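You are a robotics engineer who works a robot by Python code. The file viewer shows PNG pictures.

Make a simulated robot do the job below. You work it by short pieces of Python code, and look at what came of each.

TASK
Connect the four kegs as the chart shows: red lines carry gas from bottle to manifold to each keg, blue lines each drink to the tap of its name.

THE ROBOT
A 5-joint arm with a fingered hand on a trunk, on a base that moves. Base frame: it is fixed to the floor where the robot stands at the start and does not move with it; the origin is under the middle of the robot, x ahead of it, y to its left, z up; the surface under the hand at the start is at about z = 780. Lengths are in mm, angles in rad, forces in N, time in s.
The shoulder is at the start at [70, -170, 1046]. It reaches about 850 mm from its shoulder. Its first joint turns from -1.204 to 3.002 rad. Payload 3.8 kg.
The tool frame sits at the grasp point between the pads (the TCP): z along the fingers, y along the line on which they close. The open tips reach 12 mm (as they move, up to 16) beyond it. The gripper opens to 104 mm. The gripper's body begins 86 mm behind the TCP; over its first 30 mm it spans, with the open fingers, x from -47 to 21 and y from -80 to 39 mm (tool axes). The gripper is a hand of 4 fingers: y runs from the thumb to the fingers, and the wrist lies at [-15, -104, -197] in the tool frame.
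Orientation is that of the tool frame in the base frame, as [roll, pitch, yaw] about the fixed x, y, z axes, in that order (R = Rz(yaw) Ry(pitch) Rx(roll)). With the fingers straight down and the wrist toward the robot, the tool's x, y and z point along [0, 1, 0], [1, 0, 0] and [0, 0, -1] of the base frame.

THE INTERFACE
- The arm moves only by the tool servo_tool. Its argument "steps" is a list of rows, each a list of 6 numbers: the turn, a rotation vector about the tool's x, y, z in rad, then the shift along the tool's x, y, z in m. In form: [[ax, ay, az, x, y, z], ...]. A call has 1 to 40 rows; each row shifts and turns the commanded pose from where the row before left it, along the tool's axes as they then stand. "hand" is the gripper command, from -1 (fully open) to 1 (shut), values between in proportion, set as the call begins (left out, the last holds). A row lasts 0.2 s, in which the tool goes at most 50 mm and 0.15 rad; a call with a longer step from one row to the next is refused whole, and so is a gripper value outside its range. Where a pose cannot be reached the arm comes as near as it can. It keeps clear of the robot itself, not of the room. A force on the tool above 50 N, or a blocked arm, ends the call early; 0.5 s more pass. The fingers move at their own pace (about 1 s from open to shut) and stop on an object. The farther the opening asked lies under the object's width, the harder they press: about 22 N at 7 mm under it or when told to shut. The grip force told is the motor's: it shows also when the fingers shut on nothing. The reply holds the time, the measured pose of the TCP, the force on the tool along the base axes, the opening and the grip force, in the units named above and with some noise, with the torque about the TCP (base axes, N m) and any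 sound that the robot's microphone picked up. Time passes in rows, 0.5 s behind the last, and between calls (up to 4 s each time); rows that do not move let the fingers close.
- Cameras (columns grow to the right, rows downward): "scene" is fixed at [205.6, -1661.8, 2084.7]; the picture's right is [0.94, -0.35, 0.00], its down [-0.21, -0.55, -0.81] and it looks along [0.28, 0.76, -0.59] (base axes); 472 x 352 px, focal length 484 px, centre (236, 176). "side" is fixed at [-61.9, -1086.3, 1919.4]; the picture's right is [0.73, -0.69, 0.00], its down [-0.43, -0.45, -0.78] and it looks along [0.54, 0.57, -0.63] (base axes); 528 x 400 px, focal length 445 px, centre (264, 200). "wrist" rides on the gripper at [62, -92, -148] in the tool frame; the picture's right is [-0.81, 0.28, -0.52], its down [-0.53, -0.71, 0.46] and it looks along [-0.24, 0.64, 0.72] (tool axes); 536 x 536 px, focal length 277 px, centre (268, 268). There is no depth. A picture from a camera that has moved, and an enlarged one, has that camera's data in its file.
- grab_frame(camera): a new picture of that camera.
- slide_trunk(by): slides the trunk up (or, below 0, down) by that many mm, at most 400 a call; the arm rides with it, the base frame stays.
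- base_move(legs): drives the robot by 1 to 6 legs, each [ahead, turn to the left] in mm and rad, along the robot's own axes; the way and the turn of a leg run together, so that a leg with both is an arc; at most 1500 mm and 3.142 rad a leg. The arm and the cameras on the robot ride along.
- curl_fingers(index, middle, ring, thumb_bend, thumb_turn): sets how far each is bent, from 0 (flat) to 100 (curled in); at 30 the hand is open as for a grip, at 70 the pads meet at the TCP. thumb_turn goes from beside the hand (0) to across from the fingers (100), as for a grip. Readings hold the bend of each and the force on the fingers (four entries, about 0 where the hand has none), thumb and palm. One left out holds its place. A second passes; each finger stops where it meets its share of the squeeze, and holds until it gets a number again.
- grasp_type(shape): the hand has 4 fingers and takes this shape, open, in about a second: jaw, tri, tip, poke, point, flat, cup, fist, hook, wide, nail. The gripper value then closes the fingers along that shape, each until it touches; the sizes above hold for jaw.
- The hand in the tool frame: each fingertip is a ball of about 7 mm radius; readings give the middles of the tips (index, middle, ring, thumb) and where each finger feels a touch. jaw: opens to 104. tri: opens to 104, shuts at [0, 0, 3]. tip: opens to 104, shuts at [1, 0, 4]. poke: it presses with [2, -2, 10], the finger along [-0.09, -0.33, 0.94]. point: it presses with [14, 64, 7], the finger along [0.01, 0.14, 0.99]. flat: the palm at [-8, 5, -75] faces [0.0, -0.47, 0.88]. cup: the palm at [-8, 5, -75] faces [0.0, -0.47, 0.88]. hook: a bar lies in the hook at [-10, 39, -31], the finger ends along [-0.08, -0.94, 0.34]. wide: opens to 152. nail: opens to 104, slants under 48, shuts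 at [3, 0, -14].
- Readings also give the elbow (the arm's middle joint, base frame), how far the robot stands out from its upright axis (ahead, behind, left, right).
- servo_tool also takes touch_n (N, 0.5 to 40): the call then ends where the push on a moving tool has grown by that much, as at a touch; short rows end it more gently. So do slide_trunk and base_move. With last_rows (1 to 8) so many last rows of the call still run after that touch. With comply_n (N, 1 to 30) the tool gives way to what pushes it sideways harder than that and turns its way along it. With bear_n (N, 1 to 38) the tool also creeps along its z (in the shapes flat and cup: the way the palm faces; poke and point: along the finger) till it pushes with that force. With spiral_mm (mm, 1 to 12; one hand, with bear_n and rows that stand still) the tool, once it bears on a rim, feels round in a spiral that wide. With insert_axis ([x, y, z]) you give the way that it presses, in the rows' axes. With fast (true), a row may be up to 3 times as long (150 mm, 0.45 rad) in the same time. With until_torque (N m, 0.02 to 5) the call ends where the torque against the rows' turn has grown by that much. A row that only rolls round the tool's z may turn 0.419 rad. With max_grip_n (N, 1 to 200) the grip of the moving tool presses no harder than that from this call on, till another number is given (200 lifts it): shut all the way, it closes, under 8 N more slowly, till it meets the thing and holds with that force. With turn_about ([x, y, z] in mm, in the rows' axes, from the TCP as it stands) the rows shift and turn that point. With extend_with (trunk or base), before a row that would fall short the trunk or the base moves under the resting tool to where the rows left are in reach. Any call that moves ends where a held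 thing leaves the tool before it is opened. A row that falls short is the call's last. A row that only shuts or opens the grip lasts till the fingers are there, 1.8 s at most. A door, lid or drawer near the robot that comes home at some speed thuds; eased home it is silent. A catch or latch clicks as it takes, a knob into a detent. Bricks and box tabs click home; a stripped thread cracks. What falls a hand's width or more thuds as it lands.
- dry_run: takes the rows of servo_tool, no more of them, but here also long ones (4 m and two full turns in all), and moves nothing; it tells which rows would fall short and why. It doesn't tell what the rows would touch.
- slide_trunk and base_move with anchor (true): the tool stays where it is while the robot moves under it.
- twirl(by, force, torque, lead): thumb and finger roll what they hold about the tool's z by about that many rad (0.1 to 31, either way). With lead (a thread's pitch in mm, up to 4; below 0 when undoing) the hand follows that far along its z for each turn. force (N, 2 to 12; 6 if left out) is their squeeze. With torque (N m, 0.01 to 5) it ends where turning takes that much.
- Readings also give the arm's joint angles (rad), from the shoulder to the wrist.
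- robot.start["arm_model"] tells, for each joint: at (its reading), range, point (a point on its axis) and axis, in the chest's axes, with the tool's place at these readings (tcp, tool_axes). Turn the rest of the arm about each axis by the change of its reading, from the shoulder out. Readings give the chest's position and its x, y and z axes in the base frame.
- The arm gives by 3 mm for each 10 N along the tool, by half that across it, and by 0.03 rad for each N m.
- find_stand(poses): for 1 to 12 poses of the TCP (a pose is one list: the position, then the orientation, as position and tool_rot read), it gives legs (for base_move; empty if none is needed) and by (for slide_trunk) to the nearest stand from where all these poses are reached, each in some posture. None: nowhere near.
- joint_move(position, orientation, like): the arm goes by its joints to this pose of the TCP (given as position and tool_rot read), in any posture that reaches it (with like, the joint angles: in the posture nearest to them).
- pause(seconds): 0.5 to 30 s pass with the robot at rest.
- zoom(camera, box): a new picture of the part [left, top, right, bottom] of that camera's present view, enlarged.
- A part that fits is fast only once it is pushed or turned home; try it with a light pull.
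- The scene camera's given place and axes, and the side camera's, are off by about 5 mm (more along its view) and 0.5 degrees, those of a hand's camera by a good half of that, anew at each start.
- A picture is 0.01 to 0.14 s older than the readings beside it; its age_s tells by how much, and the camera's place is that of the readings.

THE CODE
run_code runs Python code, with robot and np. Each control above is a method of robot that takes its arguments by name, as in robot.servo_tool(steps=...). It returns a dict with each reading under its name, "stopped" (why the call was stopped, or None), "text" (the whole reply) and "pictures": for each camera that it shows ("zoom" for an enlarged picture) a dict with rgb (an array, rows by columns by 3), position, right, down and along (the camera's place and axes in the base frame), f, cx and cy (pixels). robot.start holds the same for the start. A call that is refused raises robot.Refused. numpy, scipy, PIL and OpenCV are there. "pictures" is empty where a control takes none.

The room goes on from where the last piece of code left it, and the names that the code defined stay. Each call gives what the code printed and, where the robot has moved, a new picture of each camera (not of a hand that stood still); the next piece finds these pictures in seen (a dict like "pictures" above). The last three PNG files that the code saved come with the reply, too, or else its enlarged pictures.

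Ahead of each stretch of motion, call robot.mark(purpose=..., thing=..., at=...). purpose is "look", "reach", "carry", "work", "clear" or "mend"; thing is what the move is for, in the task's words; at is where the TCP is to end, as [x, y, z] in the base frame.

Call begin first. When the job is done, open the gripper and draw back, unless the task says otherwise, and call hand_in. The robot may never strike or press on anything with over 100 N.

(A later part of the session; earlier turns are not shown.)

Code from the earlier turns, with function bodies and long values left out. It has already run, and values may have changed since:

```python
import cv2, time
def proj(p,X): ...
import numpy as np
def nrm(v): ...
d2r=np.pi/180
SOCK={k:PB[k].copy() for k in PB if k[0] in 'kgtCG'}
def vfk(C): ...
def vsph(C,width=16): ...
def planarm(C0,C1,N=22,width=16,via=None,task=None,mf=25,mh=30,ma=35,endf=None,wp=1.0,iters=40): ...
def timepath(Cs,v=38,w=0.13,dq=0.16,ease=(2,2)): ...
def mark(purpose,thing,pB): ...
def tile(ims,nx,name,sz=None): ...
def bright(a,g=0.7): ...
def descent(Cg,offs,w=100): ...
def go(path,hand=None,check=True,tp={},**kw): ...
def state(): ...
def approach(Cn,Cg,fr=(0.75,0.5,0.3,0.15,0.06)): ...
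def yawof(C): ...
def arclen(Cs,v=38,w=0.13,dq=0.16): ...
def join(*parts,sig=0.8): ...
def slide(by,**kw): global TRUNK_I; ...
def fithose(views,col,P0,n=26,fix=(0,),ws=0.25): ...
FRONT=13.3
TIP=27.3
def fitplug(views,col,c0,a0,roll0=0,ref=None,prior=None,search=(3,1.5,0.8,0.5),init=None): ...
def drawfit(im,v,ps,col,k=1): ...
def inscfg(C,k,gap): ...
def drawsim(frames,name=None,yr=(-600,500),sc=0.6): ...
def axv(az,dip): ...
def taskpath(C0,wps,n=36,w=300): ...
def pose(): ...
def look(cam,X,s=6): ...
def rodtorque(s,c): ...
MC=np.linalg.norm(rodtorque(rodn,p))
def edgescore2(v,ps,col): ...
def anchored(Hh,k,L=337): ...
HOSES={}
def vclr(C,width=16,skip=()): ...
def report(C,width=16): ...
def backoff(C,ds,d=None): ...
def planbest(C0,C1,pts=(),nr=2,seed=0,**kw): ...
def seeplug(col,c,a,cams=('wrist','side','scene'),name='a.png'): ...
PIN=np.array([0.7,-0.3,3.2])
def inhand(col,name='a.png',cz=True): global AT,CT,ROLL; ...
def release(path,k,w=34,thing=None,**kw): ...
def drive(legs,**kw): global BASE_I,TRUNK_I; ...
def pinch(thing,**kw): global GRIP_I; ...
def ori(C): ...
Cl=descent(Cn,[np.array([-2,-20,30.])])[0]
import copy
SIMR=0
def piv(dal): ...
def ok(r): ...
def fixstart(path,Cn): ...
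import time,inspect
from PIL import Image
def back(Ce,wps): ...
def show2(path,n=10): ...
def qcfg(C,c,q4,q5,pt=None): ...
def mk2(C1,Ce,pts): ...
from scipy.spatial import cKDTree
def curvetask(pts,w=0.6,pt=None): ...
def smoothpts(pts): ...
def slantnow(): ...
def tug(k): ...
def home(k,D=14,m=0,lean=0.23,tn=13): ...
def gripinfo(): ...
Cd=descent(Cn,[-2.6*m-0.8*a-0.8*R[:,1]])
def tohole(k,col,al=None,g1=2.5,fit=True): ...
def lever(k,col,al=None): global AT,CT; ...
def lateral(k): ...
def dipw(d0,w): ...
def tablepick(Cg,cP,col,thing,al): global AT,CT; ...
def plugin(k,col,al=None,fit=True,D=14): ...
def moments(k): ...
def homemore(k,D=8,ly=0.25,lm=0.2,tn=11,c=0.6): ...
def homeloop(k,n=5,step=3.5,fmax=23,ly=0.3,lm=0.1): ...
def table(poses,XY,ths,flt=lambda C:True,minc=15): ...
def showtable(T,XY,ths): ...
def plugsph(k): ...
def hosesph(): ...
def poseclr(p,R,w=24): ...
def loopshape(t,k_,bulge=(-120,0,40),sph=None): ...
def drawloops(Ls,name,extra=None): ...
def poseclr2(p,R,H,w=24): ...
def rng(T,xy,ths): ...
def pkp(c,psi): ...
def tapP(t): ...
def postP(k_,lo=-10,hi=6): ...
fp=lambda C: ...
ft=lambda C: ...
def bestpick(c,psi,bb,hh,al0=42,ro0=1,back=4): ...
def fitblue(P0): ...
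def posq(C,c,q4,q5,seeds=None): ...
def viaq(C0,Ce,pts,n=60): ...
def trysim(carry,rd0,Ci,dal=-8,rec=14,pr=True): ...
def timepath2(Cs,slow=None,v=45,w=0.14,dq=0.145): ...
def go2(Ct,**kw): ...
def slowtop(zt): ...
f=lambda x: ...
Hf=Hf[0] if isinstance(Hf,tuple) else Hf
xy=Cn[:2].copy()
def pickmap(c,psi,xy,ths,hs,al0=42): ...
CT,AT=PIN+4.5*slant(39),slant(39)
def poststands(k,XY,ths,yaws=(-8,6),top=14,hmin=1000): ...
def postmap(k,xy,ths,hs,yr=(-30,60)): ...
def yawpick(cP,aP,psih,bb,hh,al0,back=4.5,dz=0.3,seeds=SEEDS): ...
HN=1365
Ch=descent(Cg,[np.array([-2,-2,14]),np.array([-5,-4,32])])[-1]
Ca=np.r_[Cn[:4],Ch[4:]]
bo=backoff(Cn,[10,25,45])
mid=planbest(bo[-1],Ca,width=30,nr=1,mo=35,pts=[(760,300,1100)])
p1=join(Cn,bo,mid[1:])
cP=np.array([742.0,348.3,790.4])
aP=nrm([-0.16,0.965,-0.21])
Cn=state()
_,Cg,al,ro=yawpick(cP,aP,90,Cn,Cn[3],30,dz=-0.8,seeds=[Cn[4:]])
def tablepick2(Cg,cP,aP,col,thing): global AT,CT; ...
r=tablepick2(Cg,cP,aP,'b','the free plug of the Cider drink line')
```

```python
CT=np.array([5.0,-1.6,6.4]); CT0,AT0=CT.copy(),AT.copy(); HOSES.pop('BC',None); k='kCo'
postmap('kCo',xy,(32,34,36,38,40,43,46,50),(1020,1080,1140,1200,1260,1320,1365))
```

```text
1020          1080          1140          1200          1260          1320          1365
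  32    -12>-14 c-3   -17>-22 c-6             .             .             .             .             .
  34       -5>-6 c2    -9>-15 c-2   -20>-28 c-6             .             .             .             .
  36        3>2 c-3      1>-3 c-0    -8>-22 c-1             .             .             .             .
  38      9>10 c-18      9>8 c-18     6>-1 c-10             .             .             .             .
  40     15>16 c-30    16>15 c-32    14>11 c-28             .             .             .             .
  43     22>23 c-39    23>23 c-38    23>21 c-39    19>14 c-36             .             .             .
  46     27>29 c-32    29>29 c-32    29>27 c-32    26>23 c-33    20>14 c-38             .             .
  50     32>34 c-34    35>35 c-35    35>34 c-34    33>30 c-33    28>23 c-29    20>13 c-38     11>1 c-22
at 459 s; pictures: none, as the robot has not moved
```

```python
Cn=state(); bN=np.r_[Cn[:2],35.4*d2r]; HN=1050
Ci,e=inscfg(np.r_[bN,HN,-0.4,2.1,1.3,0.4,0.9],k,-14); Ce,e2=inscfg(Ci,k,20); print(Ci[4:].round(2),Ce[4:].round(2),yawof(Ci),yawof(Ce),report(np.array([Ci,Ce]),12))
def posttail(Ce,k,dx=(30,70,125),dz=(5,9,10),dy=(0,0,0)):
    c0=SOCK[k]+[0,0,TIP+20]
    return taskpath(Ce,[(c0+[-x,y,z],axv(0,90)) for x,y,z in zip(dx,dy,dz)],n=16)[::-1]
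tail=posttail(Ce,k); show2(tail,5); print(report(tail,12),vclr(tail,12)['hose'].min(1).round())
qm=tail[0][4:]; Ca=np.r_[Cn[:4],qm]; Cb=np.r_[bN,Cn[3],qm]; print(vfk(np.array([Ca,Cb]))[0].round())
up0=descent(Cn,[np.array([-2,0,12.]),np.array([-8,0,35.])])
lift=join(Cn,up0,planarm(up0[-1],Ca,width=12,mo=45)[0][1:]); show2(lift,8); print(report(lift[4:],12),len(timepath2(lift)))
turn=np.linspace(Ca,Cb,10); down=np.linspace(Cb,tail[0],8); print(report(turn,12),report(down,12))
RED=np.c_[hosesph(),np.full(len(hosesph()),3.)]
def simred(rd,path,rec=10,dal=0):
    global SIMR
    s=copy.deepcopy(rd); ct,at=piv(dal); SIMR=64.5
    L=arclen(path,v=4,w=0.03,dq=1); n=int(L[-1])+2; t=np.linspace(0,L[-1],n); Cs=np.array([np.interp(t,L,path[:,j]) for j in range(9)]).T
    p,R,Ph,rh=vsph(Cs,12)[:4]; out=[]; tq=[]; idx=np.linspace(0,n-1,rec).round().astype(int)
    try:
        for i in range(n):
            near=RED[cKDTree(s.X).query(RED[:,:3])[0]<45]; fat=np.c_[near[:,:3],near[:,3]+3]
            s.step(p[i]+R[i]@ct,R[i]@at,np.vstack([np.c_[Ph[i],rh],fat])); tq.append(R[i].T@rodtorque(s,p[i]+R[i]@PIN)/MC)
            if i in idx: out.append((s.X.copy(),np.c_[Ph[i],rh]))
    finally: SIMR=0
    s.tq=np.array(tq); print('tq y',s.tq[idx,1].round(2),'\n   |tq|',np.linalg.norm(s.tq[idx],axis=1).round(2)); return s,out
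rdA=anchored(Hf,'tC',557); p,R=pose(); rdA.rest(p+R@CT,R@AT)
full=np.vstack([lift,turn[1:],down[1:],tail[1:],Ci]); t0=time.time(); rd1,fr=simred(rdA,full,rec=16); print(time.time()-t0)
drawloops([f[0] for f in fr[::3]]+[rd1.X],'sim.png',extra=fr[-1][1])
```

```text
[-0.33  2.08  1.48  0.27  1.04] [-0.3   2.12  1.41  0.38  1.07] -2.5852008887747244 -0.3756676953648543 fing 30@0 hand 82@0 arm 133@0 body 249@0 self 243@1 cam 90@1 hose 3@1 jlim 0.45
ik err 0.0 max joint step 0.07
[ 723.  -53. 1049.] [-0.  0. -1.] [-0.15  1.97  1.31  1.23  0.7 ] y [-0.68  0.72  0.17] clr 51
[ 748.  -53. 1049.] [-0.  0. -1.] [-0.16  1.98  1.31  1.1   0.75] y [-0.58  0.8   0.17] clr 41
[ 782.  -53. 1048.] [-0.  0. -1.] [-0.19  2.01  1.33  0.9   0.83] y [-0.42  0.89  0.17] clr 29
[ 815.  -53. 1044.] [-0.  0. -1.] [-0.23  2.05  1.37  0.66  0.93] y [-0.23  0.96  0.17] clr 20
[ 848.  -53. 1039.] [ 0.  0. -1.] [-0.3   2.12  1.41  0.38  1.07] y [0.01 0.99 0.17] clr 18
fing 64@15 hand 115@15 arm 159@15 body 249@0 self 243@15 cam 90@0 hose 2@13 jlim 0.45 [36. 33. 30. 26. 23. 20. 17. 14. 12.  9.  7.  5.  3.  2.  2.  3.]
[[ 624.  353. 1372.]
 [ 721.  -54. 1372.]]
[742. 349. 790.] [-0.15  0.96 -0.21] [ 0.34  0.55  0.65 -0.35  1.4 ] y [ 1.   -0.    0.06] clr 2
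[738. 357. 854.] [-0.25  0.95 -0.19] [ 0.15  0.63  1.04 -0.42  1.44] y [0.98 0.11 0.18] clr 64
[734. 370. 935.] [-0.5   0.84 -0.21] [ 0.01  0.77  1.2  -0.11  1.33] y [0.79 0.39 0.47] clr 105
[ 720.  376. 1017.] [-0.66  0.67 -0.34] [-0.07  0.94  1.3   0.17  1.22] y [0.47 0.56 0.68] clr 84
[ 698.  378. 1104.] [-0.7   0.45 -0.56] [-0.13  1.15  1.36  0.45  1.09] y [0.03 0.63 0.78] clr 59
[ 677.  374. 1185.] [-0.59  0.26 -0.76] [-0.16  1.39  1.37  0.71  0.98] y [-0.39  0.58  0.72] clr 73
[ 652.  366. 1273.] [-0.34  0.09 -0.93] [-0.16  1.67  1.36  0.97  0.85] y [-0.76  0.41  0.5 ] clr 105
[ 624.  355. 1364.] [-0. -0. -1.] [-0.15  1.97  1.31  1.23  0.7 ] y [-0.97  0.18  0.17] clr 105
fing 20@0 hand 80@0 arm 142@0 body 316@0 self 183@0 cam 90@4 hose 43@49 jlim 0.60 25
fing 132@0 hand 174@0 arm 229@4 body 316@0 self 254@2 cam 90@4 hose 208@8 jlim 0.60 fing 100@7 hand 148@7 arm 167@7 body 249@7 self 254@0 cam 90@0 hose 36@7 jlim 0.60
tq y [ 0.11  0.35  0.4   0.43  0.34  0.24 -0.25 -0.06 -0.08 -0.27  0.19  0.23  0.34  0.36  0.5   0.52] 
   |tq| [0.12 0.39 0.54 0.63 0.69 0.71 0.69 0.58 0.6  0.76 0.72 0.65 0.65 0.6  0.58 0.55]
7.257102012634277
at 459 s; pictures: sim.png
```

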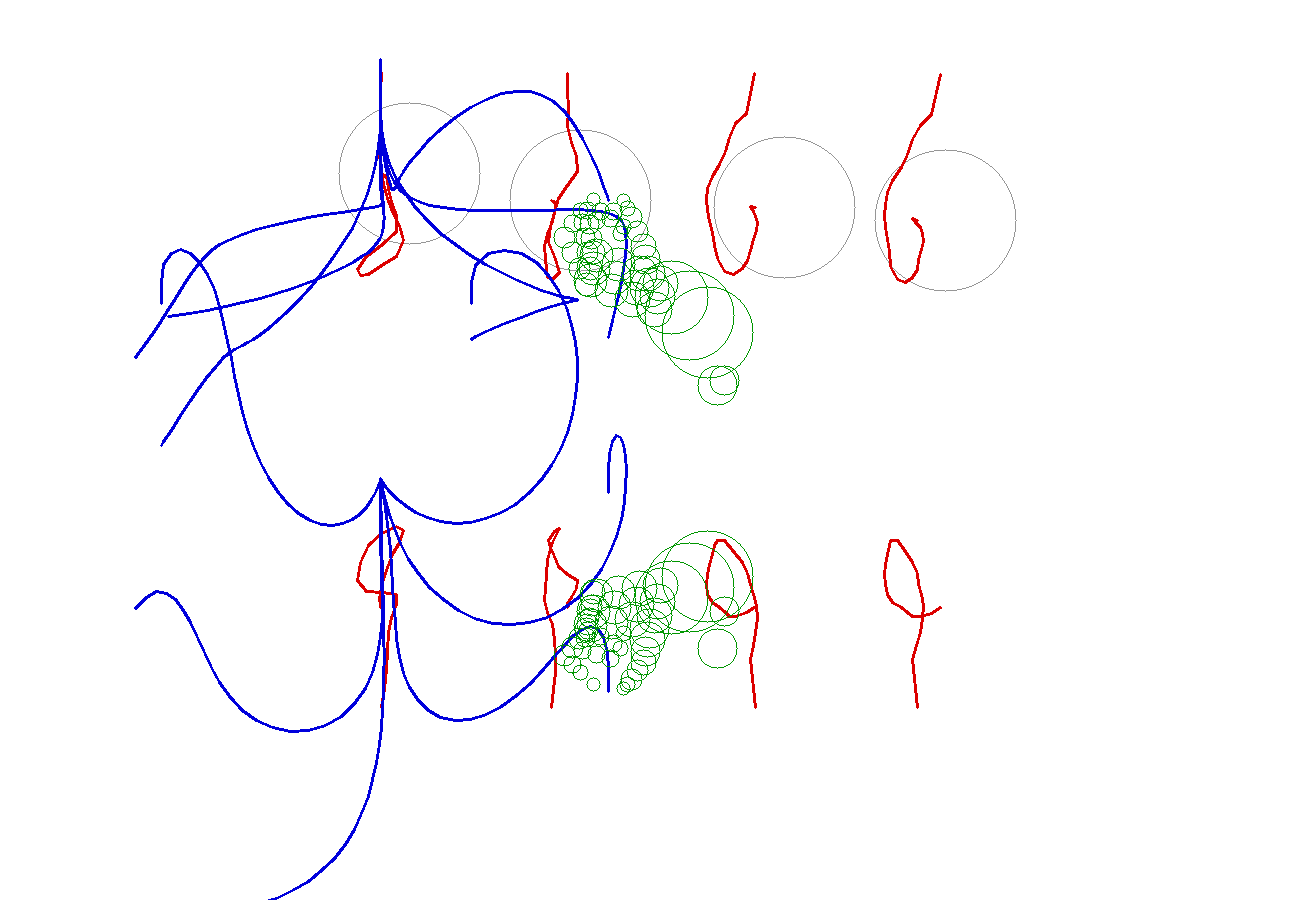

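```python
import time,inspect
print(state().round(3)); print(CT,AT)
for nm in ['lift','turn','down','tail']:
    x=globals()[nm]; print(nm,np.shape(x)); show2(np.array(x),6)
print(Ce.round(2),Ci.round(2))
print(HOSES.keys())
for kk,h_ in HOSES.items(): print(kk,h_[::max(1,len(h_)//8)].round().tolist())
print(rdA.X[::3].round())
```

```text
[  54.118    0.94     1.255 1365.48     0.337    0.548    0.653   -0.351    1.401]
[ 5.  -1.6  6.4] [ 0.75806435 -0.16782029  0.63021805]
lift (96, 9)
[742. 349. 790.] [-0.15  0.96 -0.21] [ 0.34  0.55  0.65 -0.35  1.4 ] y [ 1.   -0.    0.06] clr 2
[738. 364. 887.] [-0.36  0.92 -0.18] [ 0.09  0.69  1.11 -0.29  1.39] y [0.92 0.24 0.31] clr 96
[ 722.  376. 1004.] [-0.64  0.7  -0.32] [-0.06  0.91  1.28  0.13  1.23] y [0.53 0.54 0.66] clr 90
[ 693.  377. 1123.] [-0.68  0.41 -0.61] [-0.14  1.21  1.36  0.51  1.07] y [-0.07  0.63  0.78] clr 60
[ 661.  369. 1241.] [-0.44  0.14 -0.88] [-0.16  1.57  1.37  0.88  0.9 ] y [-0.64  0.48  0.59] clr 105
[ 624.  355. 1364.] [-0. -0. -1.] [-0.15  1.97  1.31  1.23  0.7 ] y [-0.97  0.18  0.17] clr 105
turn (10, 9)
[ 624.  355. 1364.] [-0. -0. -1.] [-0.15  1.97  1.31  1.23  0.7 ] y [-0.97  0.18  0.17] clr 105
[ 648.  314. 1364.] [-0. -0. -1.] [-0.15  1.97  1.31  1.23  0.7 ] y [-0.96  0.24  0.17] clr 105
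[ 686.  227. 1364.] [-0. -0. -1.] [-0.15  1.97  1.31  1.23  0.7 ] y [-0.91  0.38  0.17] clr 105
[ 711.  136. 1364.] [-0. -0. -1.] [-0.15  1.97  1.31  1.23  0.7 ] y [-0.85  0.5   0.17] clr 105
[ 724.   42. 1364.] [-0.  0. -1.] [-0.15  1.97  1.31  1.23  0.7 ] y [-0.77  0.62  0.17] clr 105
[ 723.  -53. 1364.] [-0.  0. -1.] [-0.15  1.97  1.31  1.23  0.7 ] y [-0.68  0.72  0.17] clr 105
down (8, 9)
[ 723.  -53. 1364.] [-0.  0. -1.] [-0.15  1.97  1.31  1.23  0.7 ] y [-0.68  0.72  0.17] clr 105
[ 723.  -53. 1319.] [-0.  0. -1.] [-0.15  1.97  1.31  1.23  0.7 ] y [-0.68  0.72  0.17] clr 105
[ 723.  -53. 1274.] [-0.  0. -1.] [-0.15  1.97  1.31  1.23  0.7 ] y [-0.68  0.72  0.17] clr 105
[ 723.  -53. 1184.] [-0.  0. -1.] [-0.15  1.97  1.31  1.23  0.7 ] y [-0.68  0.72  0.17] clr 87
[ 723.  -53. 1139.] [-0.  0. -1.] [-0.15  1.97  1.31  1.23  0.7 ] y [-0.68  0.72  0.17] clr 79
[ 723.  -53. 1049.] [-0.  0. -1.] [-0.15  1.97  1.31  1.23  0.7 ] y [-0.68  0.72  0.17] clr 51
tail (16, 9)
[ 723.  -53. 1049.] [-0.  0. -1.] [-0.15  1.97  1.31  1.23  0.7 ] y [-0.68  0.72  0.17] clr 51
[ 748.  -53. 1049.] [-0.  0. -1.] [-0.16  1.98  1.31  1.1   0.75] y [-0.58  0.8   0.17] clr 41
[ 773.  -53. 1048.] [-0.  0. -1.] [-0.18  2.    1.33  0.95  0.81] y [-0.46  0.87  0.17] clr 32
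[ 798.  -53. 1046.] [-0.  0. -1.] [-0.21  2.02  1.35  0.79  0.87] y [-0.33  0.93  0.17] clr 24
[ 823.  -53. 1043.] [-0.  0. -1.] [-0.24  2.06  1.38  0.6   0.96] y [-0.17  0.97  0.17] clr 18
[ 848.  -53. 1039.] [ 0.  0. -1.] [-0.3   2.12  1.41  0.38  1.07] y [0.01 0.99 0.17] clr 18
[  54.12    0.94    0.62 1050.     -0.3     2.12    1.41    0.38    1.07] [  54.12    0.94    0.62 1050.     -0.33    2.08    1.48    0.27    1.04]
dict_keys(['R3', 'R4', 'R5', 'R2'])
R3 [[963.0, -186.0, 1084.0], [905.0, -163.0, 1075.0], [870.0, -147.0, 1089.0], [838.0, -143.0, 1115.0], [807.0, -150.0, 1141.0], [781.0, -167.0, 1136.0], [803.0, -182.0, 1106.0], [827.0, -188.0, 1073.0], [843.0, -182.0, 1035.0]]
R4 [[962.0, -355.0, 1083.0], [903.0, -330.0, 1075.0], [866.0, -312.0, 1089.0], [834.0, -304.0, 1115.0], [801.0, -308.0, 1141.0], [773.0, -323.0, 1136.0], [794.0, -335.0, 1106.0], [817.0, -339.0, 1073.0], [831.0, -330.0, 1036.0]]
R5 [[964.0, 154.0, 1084.0], [911.0, 154.0, 1087.0], [863.0, 151.0, 1110.0], [825.0, 137.0, 1144.0], [788.0, 153.0, 1153.0], [785.0, 175.0, 1109.0], [820.0, 140.0, 1096.0], [858.0, 146.0, 1060.0], [871.0, 151.0, 1009.0]]
R2 [[964.0, -16.0, 1084.0], [915.0, -16.0, 1088.0], [874.0, -25.0, 1109.0], [837.0, -4.0, 1131.0], [796.0, -4.0, 1154.0], [778.0, 2.0, 1129.0], [806.0, 5.0, 1090.0], [837.0, -4.0, 1054.0], [846.0, -3.0, 1007.0]]
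[[ 742.  347.  791.]
 [ 751.  295.  801.]
 [ 763.  248.  815.]
 [ 778.  207.  840.]
 [ 792.  177.  878.]
 [ 805.  160.  923.]
 [ 816.  152.  972.]
 [ 828.  149. 1022.]
 [ 840.  149. 1071.]
 [ 854.  151. 1120.]
 [ 876.  153. 1166.]
 [ 913.  154. 1200.]
 [ 964.  154. 1203.]]
at 459 s; pictures: none, as the robot has not moved
```

```python
ims=[]
for cm,s in (('side',3.0),('scene',4.0)):
    v=look(cm,(830,130,1020),s); im=bright(v['rgb'])
    for P in rdA.X[::2]:
        u,w=proj(v,P); cv2.circle(im,(int(u),int(w)),2,(255,255,0),-1)
    ims.append(im)
tile(ims,2,'a.png')
v=look('wrist',(800,200,1000),1); Image.fromarray(bright(v['rgb'])).save('b.png')
```

```text
at 459 s; pictures: a.png, b.png
```

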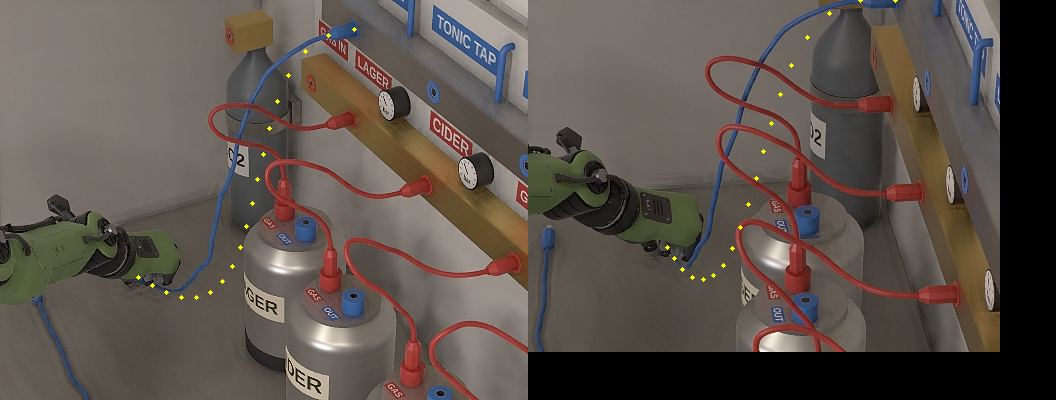

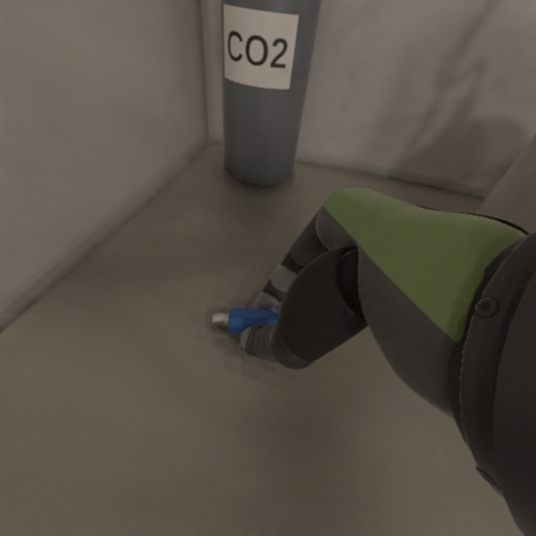

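```python
vs=[look('side',(830,130,1020),3.0),look('scene',(830,130,1020),4.0)]
A=np.array([(178,290),(205,265),(222,215),(238,150),(252,100),(275,65),(310,42),(335,33)],float)
Bp=np.array([(697,265),(715,225),(728,160),(745,90),(770,45),(810,12),(860,0)],float)-[528,0]
vs[1]=look('scene',(830,130,1020),4.0)
p,R=pose(); c0=p+R@CT; a0=R@AT
P0=smoothpts([c0,c0-40*a0,(790,260,900),(810,215,1050),(850,175,1160),(915,156,1201),SOCK['tC']-[13,0,0]])
H4=fithose(vs+[look('scene',(830,130,1100),4.0)],'b',P0,n=26,fix=(0,25))
print(H4.round()[::2], np.linalg.norm(np.diff(H4,axis=0),axis=1).sum())
ims=[]
for v in vs:
    im=bright(v['rgb'])
    for P in H4:
        u,w=proj(v,P); cv2.circle(im,(int(u),int(w)),2,(255,255,0),-1)
    ims.append(im)
tile(ims,2,'a.png'); print(FRONT,TIP,len(rdA.X),RED.shape)
```

```text
[[ 742.  348.  790.]
 [ 758.  296.  796.]
 [ 757.  252.  826.]
 [ 762.  214.  865.]
 [ 773.  186.  909.]
 [ 781.  173.  959.]
 [ 791.  172. 1011.]
 [ 804.  159. 1058.]
 [ 817.  162. 1106.]
 [ 839.  165. 1148.]
 [ 862.  152. 1185.]
 [ 894.  130. 1213.]
 [ 938.  137. 1213.]] 636.9107088618741
13.3 27.3 38 (279, 4)
at 459 s; pictures: a.png
```

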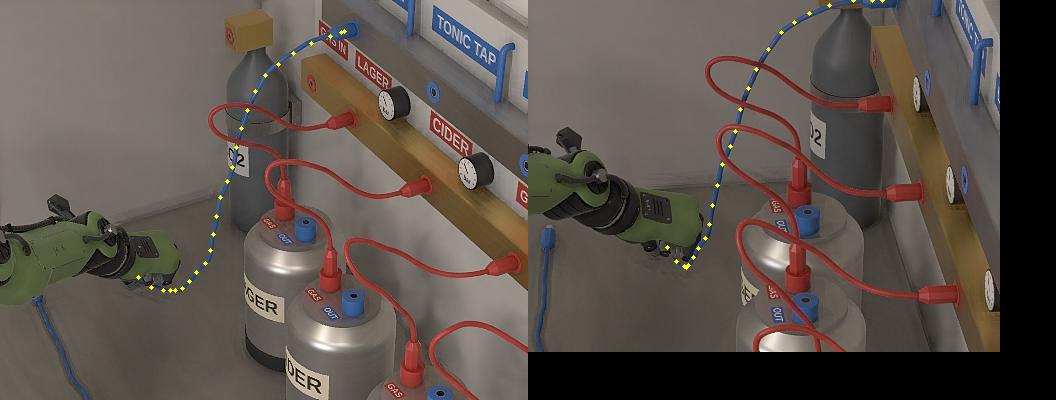

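```python
P0=H4.copy(); P0[8:23,1]+=25*np.sin(np.linspace(0,np.pi,15))+8
rdB=anchored(np.vstack([P0[:-3],SOCK['tC']-[50,0,0],SOCK['tC']-[13.3,0,0]]),'tC',557)
SIMR=64.5
fat=np.c_[RED[:,:3],RED[:,3]+3]
rdB.rest(c0,a0,fat,n=200); SIMR=0
print(rdB.X[::3].round())
ims=[]
for v in vs:
    im=bright(v['rgb'])
    for P in rdB.X:
        u,w=proj(v,P); cv2.circle(im,(int(u),int(w)),2,(255,255,0),-1)
    ims.append(im)
tile(ims,2,'a.png')
postmap('kCo',(54,1),[20,30,35,40,45,50,55,60,65,72],[1000,1050,1100,1150,1200,1250,1300,1365],yr=(-25,25))
```

```text
[[ 742.  347.  791.]
 [ 751.  295.  801.]
 [ 764.  248.  814.]
 [ 779.  208.  839.]
 [ 794.  179.  878.]
 [ 807.  163.  924.]
 [ 818.  156.  973.]
 [ 828.  155. 1023.]
 [ 839.  155. 1073.]
 [ 853.  156. 1122.]
 [ 875.  155. 1167.]
 [ 913.  154. 1200.]
 [ 964.  154. 1203.]]
               1000          1050          1100          1150          1200          1250          1300          1365
  20              .             .             .             .             .             .             .             .
  30    -16>-18 c-6   -19>-23 c-6             .             .             .             .             .             .
  35       -1>-2 c5      -2>-5 c4     -7>-15 c0             .             .             .             .             .
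  40     14>15 c-28    16>16 c-31    15>14 c-31     13>9 c-26             .             .             .             .
  45              .             .             .    26>25 c-32    24>20 c-38    18>12 c-36             .             .
  50              .             .             .             .             .    29>25 c-30    23>17 c-39     11>1 c-21
  55              .             .             .             .             .             .             .    21>15 c-39
  60              .             .             .             .             .             .             .    27>21 c-32
  65              .             .             .             .             .             .             .    29>24 c-29
  72              .             .             .             .             .             .             .             .
at 459 s; pictures: a.png
```

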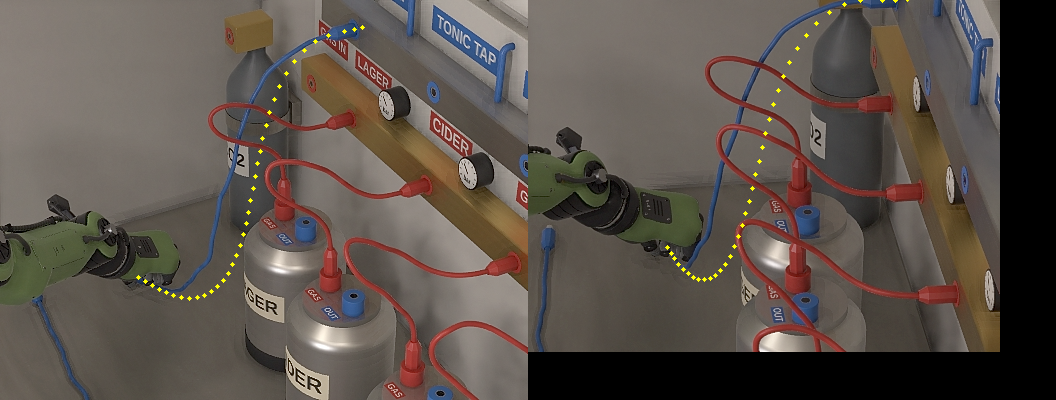

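```python
def seg(Ca,Cb,n=10): return np.linspace(0,1,n)[:,None]*(Cb-Ca)+Ca
rdC=anchored(np.vstack([P0[:-3],SOCK['tC']-[50,0,0],SOCK['tC']-[13.3,0,0]]),'tC',540)
SIMR=64.5; rdC.rest(c0,a0,fat,n=200); SIMR=0
print(rdC.X[::3].round().tolist())
t0=time.time()
full=np.vstack([lift,turn,down,tail])
s1,f1=simred(rdC,full,rec=12); print(time.time()-t0)
drawsim(f1,'a.png')
print(s1.X[::3].round().tolist())
Cl=lift[-1].copy(); Cd=Cl.copy(); Cd[3]=1050; Ct_=Cd.copy(); Ct_[2]=turn[-1][2]
full2=np.vstack([lift,seg(Cl,Cd),seg(Cd,Ct_),tail])
s2,f2=simred(rdC,full2,rec=12); drawsim(f2,'b.png'); print(s2.X[::3].round().tolist())
```

```text
[[742.0, 347.0, 791.0], [752.0, 296.0, 803.0], [768.0, 251.0, 821.0], [786.0, 215.0, 851.0], [803.0, 189.0, 890.0], [818.0, 174.0, 936.0], [830.0, 165.0, 985.0], [840.0, 161.0, 1035.0], [850.0, 158.0, 1084.0], [864.0, 157.0, 1134.0], [887.0, 155.0, 1179.0], [929.0, 154.0, 1203.0], [976.0, 154.0, 1203.0]]
Traceback (most recent call last):
  File "code328", line 7, in <module>
    s1,f1=simred(rdC,full,rec=12); print(time.time()-t0)
          ~~~~~~^^^^^^^^^^^^^^^^^
  File "code319", line 16, in simred
    p,R,Ph,rh=vsph(Cs,12)[:4]; out=[]; tq=[]; idx=np.linspace(0,n-1,rec).round().astype(int)
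              ~~~~^^^^^^^
TypeError: seg() takes from 2 to 3 positional arguments but 5 were given
at 459 s; pictures: none, as the robot has not moved
```

```python
import linecache
hits=[]
for kx,vv in linecache.cache.items():
    if str(kx).startswith('code') and len(vv)>2:
        for i,l in enumerate(vv[2]):
            if 'def seg(' in l or l.strip().startswith('seg='): hits.append((kx,i)); print(kx,i,''.join(vv[2][i:i+4]))
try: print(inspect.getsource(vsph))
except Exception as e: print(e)
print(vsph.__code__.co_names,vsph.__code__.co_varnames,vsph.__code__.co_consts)
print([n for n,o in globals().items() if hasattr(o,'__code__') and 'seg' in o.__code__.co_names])
```

```text
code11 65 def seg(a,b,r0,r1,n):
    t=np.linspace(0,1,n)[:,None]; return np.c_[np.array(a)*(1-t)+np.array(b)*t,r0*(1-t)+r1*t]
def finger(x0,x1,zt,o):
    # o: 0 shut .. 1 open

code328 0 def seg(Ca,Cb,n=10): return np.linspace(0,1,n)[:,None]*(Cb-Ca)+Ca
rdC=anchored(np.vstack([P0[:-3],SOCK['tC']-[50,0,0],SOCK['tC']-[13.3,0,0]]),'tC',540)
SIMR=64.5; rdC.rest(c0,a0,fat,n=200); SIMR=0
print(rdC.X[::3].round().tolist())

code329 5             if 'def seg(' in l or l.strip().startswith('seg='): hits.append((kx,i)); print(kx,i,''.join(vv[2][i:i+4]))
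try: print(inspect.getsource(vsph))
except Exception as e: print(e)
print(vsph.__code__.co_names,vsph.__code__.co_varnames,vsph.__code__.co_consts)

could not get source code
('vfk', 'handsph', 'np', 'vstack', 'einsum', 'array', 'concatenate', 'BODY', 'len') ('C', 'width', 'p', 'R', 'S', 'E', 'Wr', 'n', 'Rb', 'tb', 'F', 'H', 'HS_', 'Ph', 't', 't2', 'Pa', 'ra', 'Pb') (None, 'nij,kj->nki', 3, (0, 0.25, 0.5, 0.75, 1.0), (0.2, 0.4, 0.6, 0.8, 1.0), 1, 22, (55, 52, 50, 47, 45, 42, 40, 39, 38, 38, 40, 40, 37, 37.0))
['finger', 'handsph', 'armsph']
at 459 s; pictures: none, as the robot has not moved
```

```python
def seg(a,b,r0,r1,n):
    t=np.linspace(0,1,n)[:,None]; return np.c_[np.array(a)*(1-t)+np.array(b)*t,r0*(1-t)+r1*t]
def lerpC(Ca,Cb,n=10): return np.linspace(0,1,n)[:,None]*(Cb-Ca)+Ca
t0=time.time()
full=np.vstack([lift,turn,down,tail])
s1,f1=simred(rdC,full,rec=12); print(time.time()-t0)
drawsim(f1,'a.png')
print(s1.X[::3].round().tolist())
Cl=lift[-1].copy(); Cd=Cl.copy(); Cd[3]=1050; Ct_=Cd.copy(); Ct_[2]=turn[-1][2]
full2=np.vstack([lift,lerpC(Cl,Cd),lerpC(Cd,Ct_),tail])
s2,f2=simred(rdC,full2,rec=12); drawsim(f2,'b.png'); print(s2.X[::3].round().tolist())
```

```text
tq y [ 0.04  0.35  0.42  0.33  0.17 -0.03 -0.05 -0.27  0.37  0.34  0.35  0.54] 
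   |tq| [0.09 0.42 0.59 0.68 0.69 0.54 0.55 0.72 0.69 0.64 0.56 0.56]
9.988203763961792
[[848.0, -53.0, 1040.0], [861.0, -49.0, 1089.0], [905.0, -32.0, 1095.0], [938.0, -8.0, 1066.0], [945.0, 24.0, 1028.0], [929.0, 64.0, 1003.0], [899.0, 103.0, 1008.0], [872.0, 128.0, 1041.0], [858.0, 140.0, 1088.0], [862.0, 146.0, 1138.0], [885.0, 151.0, 1182.0], [929.0, 154.0, 1203.0], [976.0, 154.0, 1203.0]]
tq y [ 0.04  0.35  0.42  0.33  0.17 -0.31  0.06  0.05  0.02 -0.14  0.28  0.52] 
   |tq| [0.09 0.42 0.59 0.68 0.69 0.39 0.09 0.1  0.14 0.54 0.47 0.54]
[[848.0, -53.0, 1040.0], [861.0, -50.0, 1089.0], [905.0, -32.0, 1096.0], [936.0, -6.0, 1067.0], [944.0, 28.0, 1031.0], [930.0, 69.0, 1006.0], [903.0, 111.0, 1009.0], [877.0, 141.0, 1039.0], [863.0, 155.0, 1085.0], [865.0, 159.0, 1135.0], [886.0, 156.0, 1180.0], [929.0, 154.0, 1203.0], [976.0, 154.0, 1203.0]]
at 459 s; pictures: a.png, b.png
```

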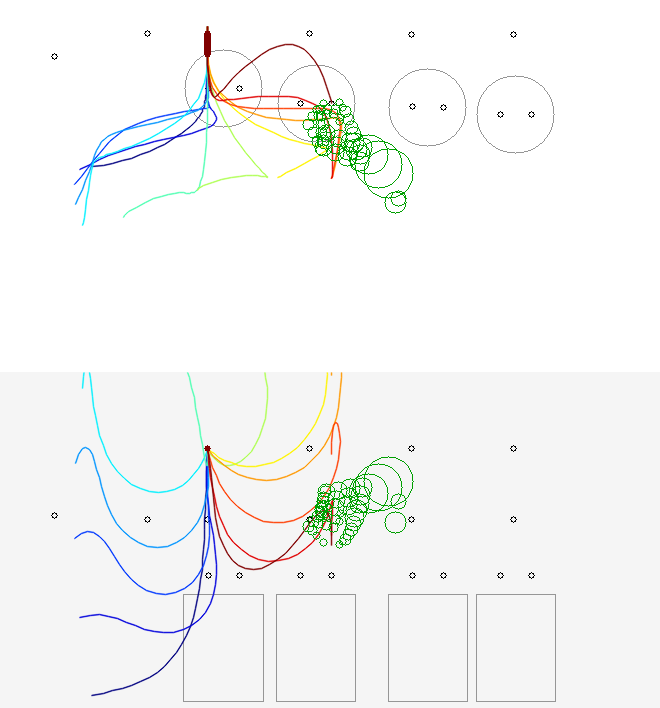

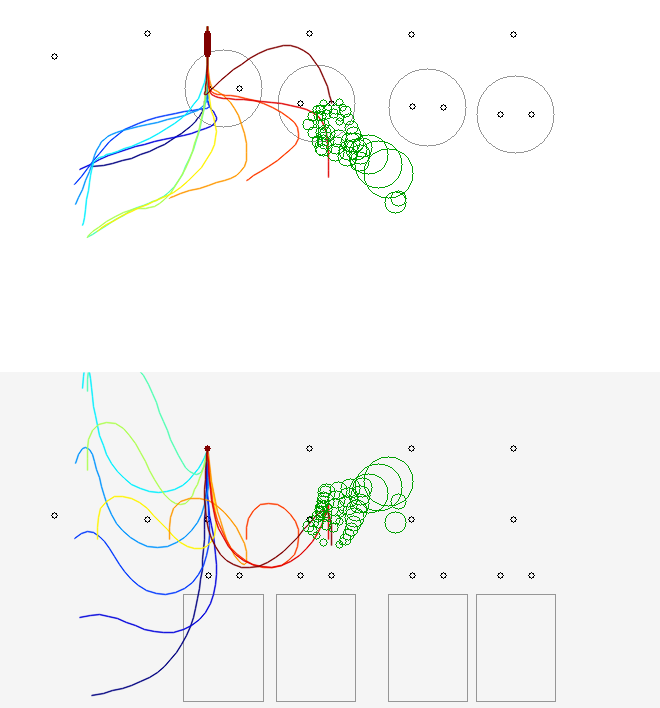

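```python
print(np.unique(RED[:,3]))
FAT=9
def simred(rd,path,rec=10,dal=0,extra=None):
    global SIMR
    s=copy.deepcopy(rd); ct,at=piv(dal); SIMR=64.5; RR=RED if extra is None else np.vstack([RED,extra])
    L=arclen(path,v=4,w=0.03,dq=1); n=int(L[-1])+2; t=np.linspace(0,L[-1],n); Cs=np.array([np.interp(t,L,path[:,j]) for j in range(9)]).T
    p,R,Ph,rh=vsph(Cs,12)[:4]; out=[]; tq=[]; idx=np.linspace(0,n-1,rec).round().astype(int)
    try:
        for i in range(n):
            near=RR[cKDTree(s.X).query(RR[:,:3])[0]<45]; fat=np.c_[near[:,:3],np.maximum(near[:,3],3+FAT)]
            s.step(p[i]+R[i]@ct,R[i]@at,np.vstack([np.c_[Ph[i],rh],fat])); tq.append(R[i].T@rodtorque(s,p[i]+R[i]@PIN)/MC)
            if i in idx: out.append((s.X.copy(),np.c_[Ph[i],rh]))
    finally: SIMR=0
    s.tq=np.array(tq); print('tq y',s.tq[idx,1].round(2),'\n   |tq|',np.linalg.norm(s.tq[idx],axis=1).round(2)); return s,out
P1=P0.copy(); P1[8:23,1]+=25*np.sin(np.linspace(0,np.pi,15))
rdC=anchored(np.vstack([P1[:-3],SOCK['tC']-[50,0,0],SOCK['tC']-[13.3,0,0]]),'tC',550)
SIMR=64.5; rdC.rest(c0,a0,np.c_[RED[:,:3],np.maximum(RED[:,3],3+FAT)],n=200); SIMR=0
print(rdC.X[::3].round().tolist())
s1,f1=simred(rdC,full,rec=12); drawloops([f[0] for f in f1[5:]],'a.png',f1[-1][1]); print(s1.X[::3].round().tolist())
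s2,f2=simred(rdC,full2,rec=12); drawloops([f[0] for f in f2[5:]],'b.png',f2[-1][1]); print(s2.X[::3].round().tolist())
```

```text
[3.]
[[742.0, 347.0, 791.0], [752.0, 295.0, 802.0], [766.0, 248.0, 816.0], [784.0, 209.0, 844.0], [801.0, 183.0, 885.0], [815.0, 170.0, 933.0], [826.0, 165.0, 983.0], [836.0, 165.0, 1034.0], [846.0, 165.0, 1085.0], [860.0, 162.0, 1134.0], [885.0, 157.0, 1179.0], [929.0, 154.0, 1203.0], [976.0, 154.0, 1203.0]]
tq y [ 0.1   0.38  0.45  0.37  0.18 -0.12 -0.12 -0.31  0.35 -0.1  -0.17 -0.1 ] 
   |tq| [0.12 0.45 0.6  0.68 0.7  0.61 0.6  0.73 0.69 0.42 0.35 0.42]
[[848.0, -53.0, 1040.0], [848.0, -63.0, 1093.0], [860.0, -98.0, 1126.0], [899.0, -129.0, 1132.0], [941.0, -115.0, 1114.0], [946.0, -68.0, 1099.0], [923.0, -22.0, 1098.0], [896.0, 21.0, 1105.0], [874.0, 65.0, 1122.0], [868.0, 106.0, 1151.0], [885.0, 140.0, 1185.0], [929.0, 154.0, 1203.0], [976.0, 154.0, 1203.0]]
tq y [ 0.1   0.38  0.45  0.37  0.18 -0.33  0.15  0.01 -0.02 -0.22  0.55 -0.  ] 
   |tq| [0.12 0.45 0.6  0.68 0.7  0.4  0.15 0.15 0.17 0.59 0.58 0.3 ]
[[848.0, -53.0, 1040.0], [842.0, -51.0, 1093.0], [807.0, -19.0, 1101.0], [778.0, 12.0, 1072.0], [764.0, 46.0, 1036.0], [767.0, 91.0, 1013.0], [784.0, 137.0, 1018.0], [808.0, 167.0, 1051.0], [831.0, 175.0, 1096.0], [853.0, 170.0, 1142.0], [884.0, 160.0, 1183.0], [929.0, 154.0, 1203.0], [976.0, 154.0, 1203.0]]
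at 459 s; pictures: a.png, b.png
```

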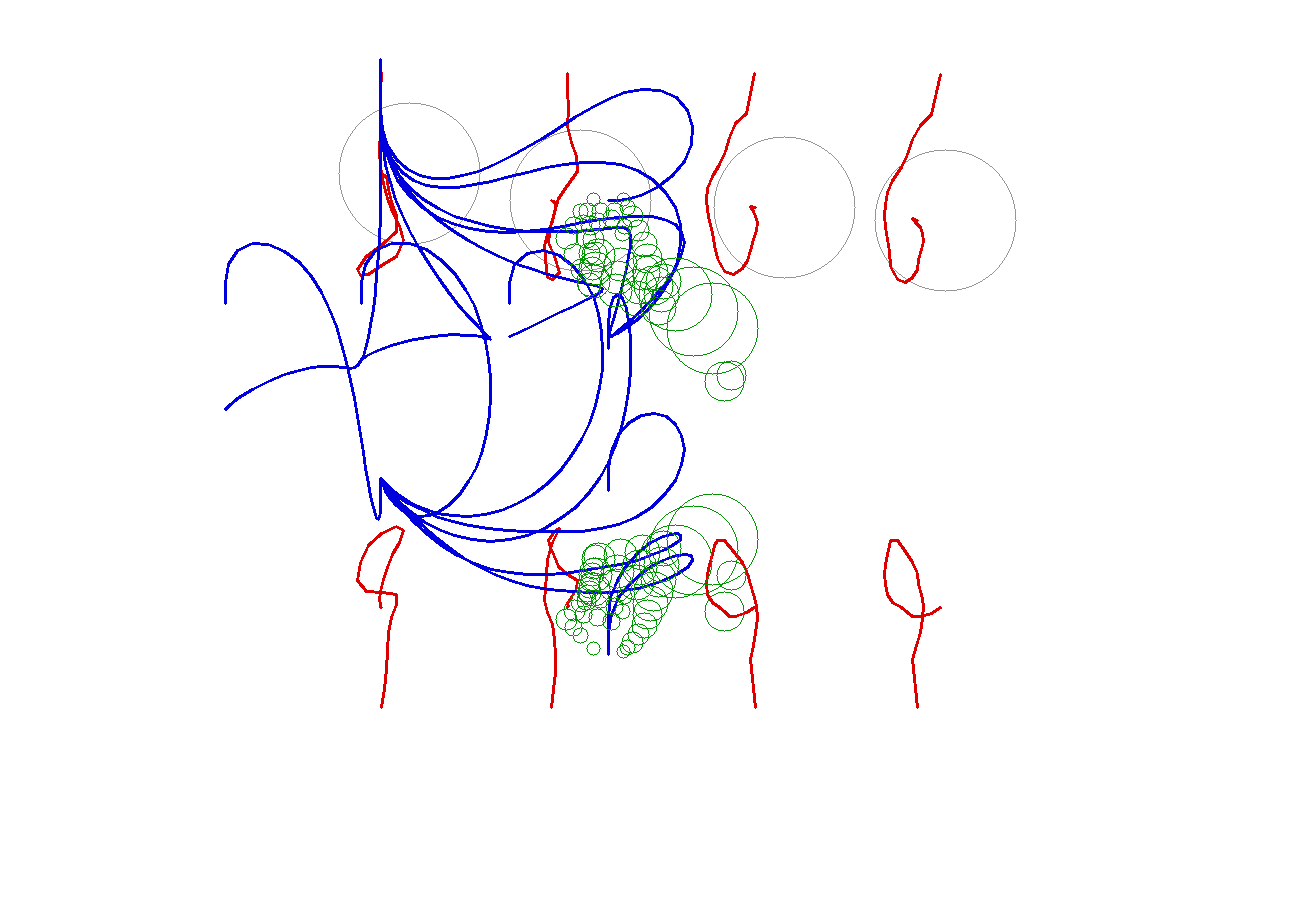

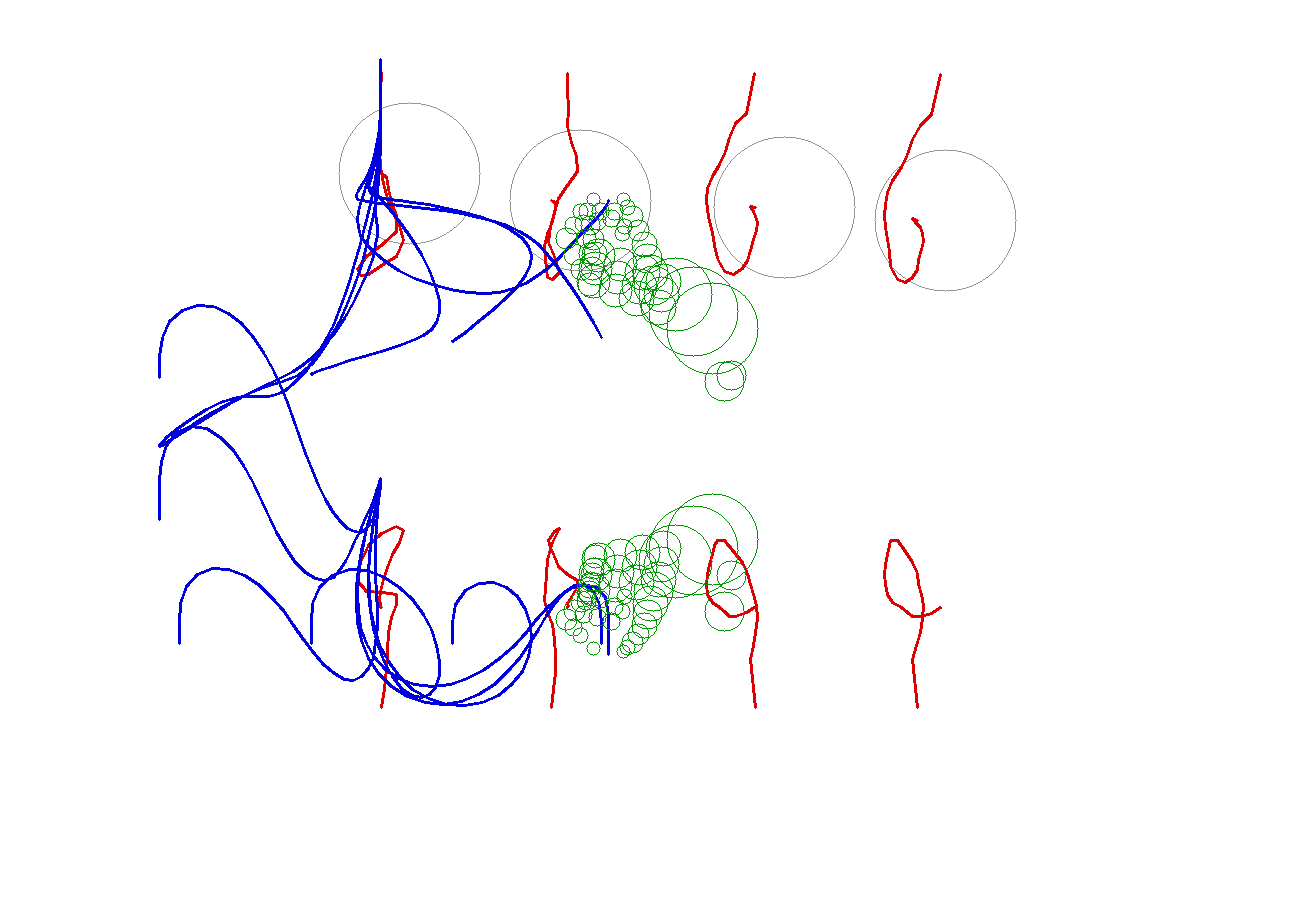

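```python
Cn=state(); path=fixstart(lift,Cn); print(report(path[6:],12))
mark('carry','the Cider blue line to the Cider keg OUT post',vfk(Ce)[0][0])
Ct=timepath2(path,v=40,w=0.12); print(len(Ct))
r=go2(Ct); inhand('b'); gripinfo()
```

```text
fing 29@0 hand 89@0 arm 149@0 body 316@0 self 184@0 cam 90@2 hose 43@47 jlim 0.60
29
t 465.4 stop None | p [ 624.   354.5 1371.7] F [-1.  -0.1 -0.3] T [0.0, -0.03, 0.01] w 10.0 gf 10.0 | base [54.3  1.2] 71.88 h 1369.7 q [-0.154  1.965  1.311  1.223  0.698] | model err [ 0.1  0.8 -2.3] [-0.001 -0.     0.001]
    {'touch': [[0.9, 5.5, 4.4], None, None, [1.5, -9.7, 2.6]], "joints allow a turn about the tool's z of": [0.0, -0.349]}
   rows 28 dq [ 4.22  -0.002 -0.006  0.002 -0.003 -0.001]
in hand [ 5.2 -1.4  5.4] slant 34.6 yaw -5.2 roll 5 score 0.93 pinch mid -2.2
[ 5.5 -2.   4.5] pinch beyond axis 1.7 back 4.9
at 466 s; pictures: scene, wrist, side, a.png
```

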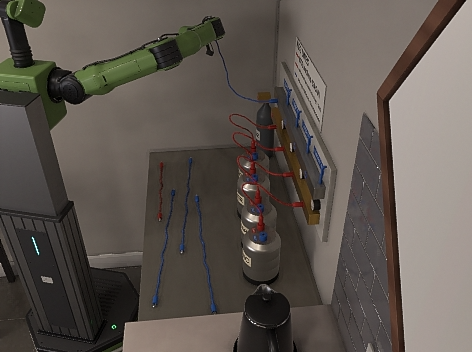

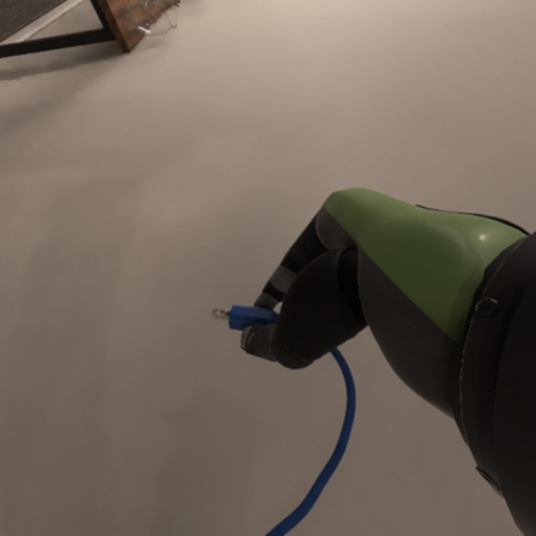

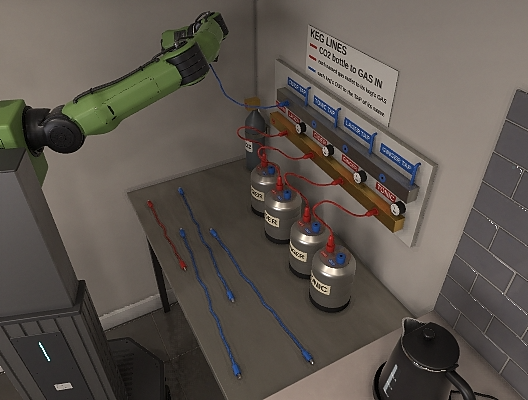

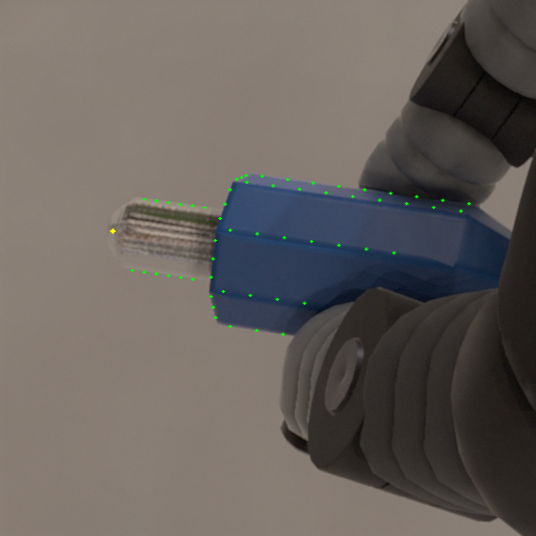

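```python
k='kCo'; Cn=state(); print(Cn.round(3))
postmap(k,Cn[:2],[32,33,34,35,36,37,38],[1000,1030,1060,1090,1120],yr=(-25,25))
```

```text
[  54.208    1.238    1.255 1366.47    -0.154    1.965    1.311    1.223    0.698]
               1000          1030          1060          1090          1120
  32      -7>-9 c-1    -9>-12 c-2   -11>-16 c-4   -15>-21 c-6  -20>-25 c-10
  33       -4>-5 c2      -5>-8 c1    -8>-13 c-1   -12>-18 c-5   -17>-23 c-8
  34       -0>-1 c5      -1>-4 c4      -3>-8 c3    -7>-15 c-1   -13>-21 c-5
  35         3>3 c8        3>1 c8       2>-2 c7      -1>-9 c4    -7>-18 c-1
  36        7>7 c-0       7>6 c-1        6>4 c1       5>-1 c5      1>-12 c5
  37      10>11 c-7     11>11 c-8      11>9 c-8      10>6 c-6      7>-0 c-1
  38     13>14 c-14    14>14 c-16    14>14 c-16    14>12 c-15     12>8 c-11
at 466 s; pictures: none, as the robot has not moved
```

```python
mark('carry','the Cider blue line to the Cider keg OUT post',vfk(Ce)[0][0])
r=drive([[0,35.2*d2r-Cn[2]]]); Cn=state(); print(Cn.round(3),Cn[2]/d2r); inhand('b'); gripinfo()
postmap(k,Cn[:2],[Cn[2]/d2r],[1000,1020,1040,1060,1080,1100],yr=(-25,25))
```

```text
t 468.3 stop None | p [ 722.8  -39.8 1373.8] F [-1.3 -0.4 -0.2] T [-0.03, -0.03, 0.02] w 10.3 gf 10.4 | base [54.5  1.7] 36.46 h 1369.7 q [-0.152  1.967  1.311  1.225  0.698] | model err [ 0.3  1.1 -1.5] [0.    0.001 0.002]
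    {'touch': [[-0.1, 5.1, 4.8], None, None, [-0.1, -10.9, 3.1]]}
[  54.744    2.566    0.636 1368.552   -0.152    1.967    1.311    1.225    0.698] 36.464736834256556
in hand [ 4.1 -1.4  7.1] slant 36.4 yaw -6.7 roll -0 score 0.98 pinch mid -2.6
[ 4.7 -2.3  5.4] pinch beyond axis 0.6 back 4.7
               1000          1020          1040          1060          1080          1100
  36        8>9 c-5       8>8 c-6       9>8 c-7       8>7 c-6       8>5 c-5       6>2 c-2
at 468 s; pictures: scene, wrist, side, a.png
```

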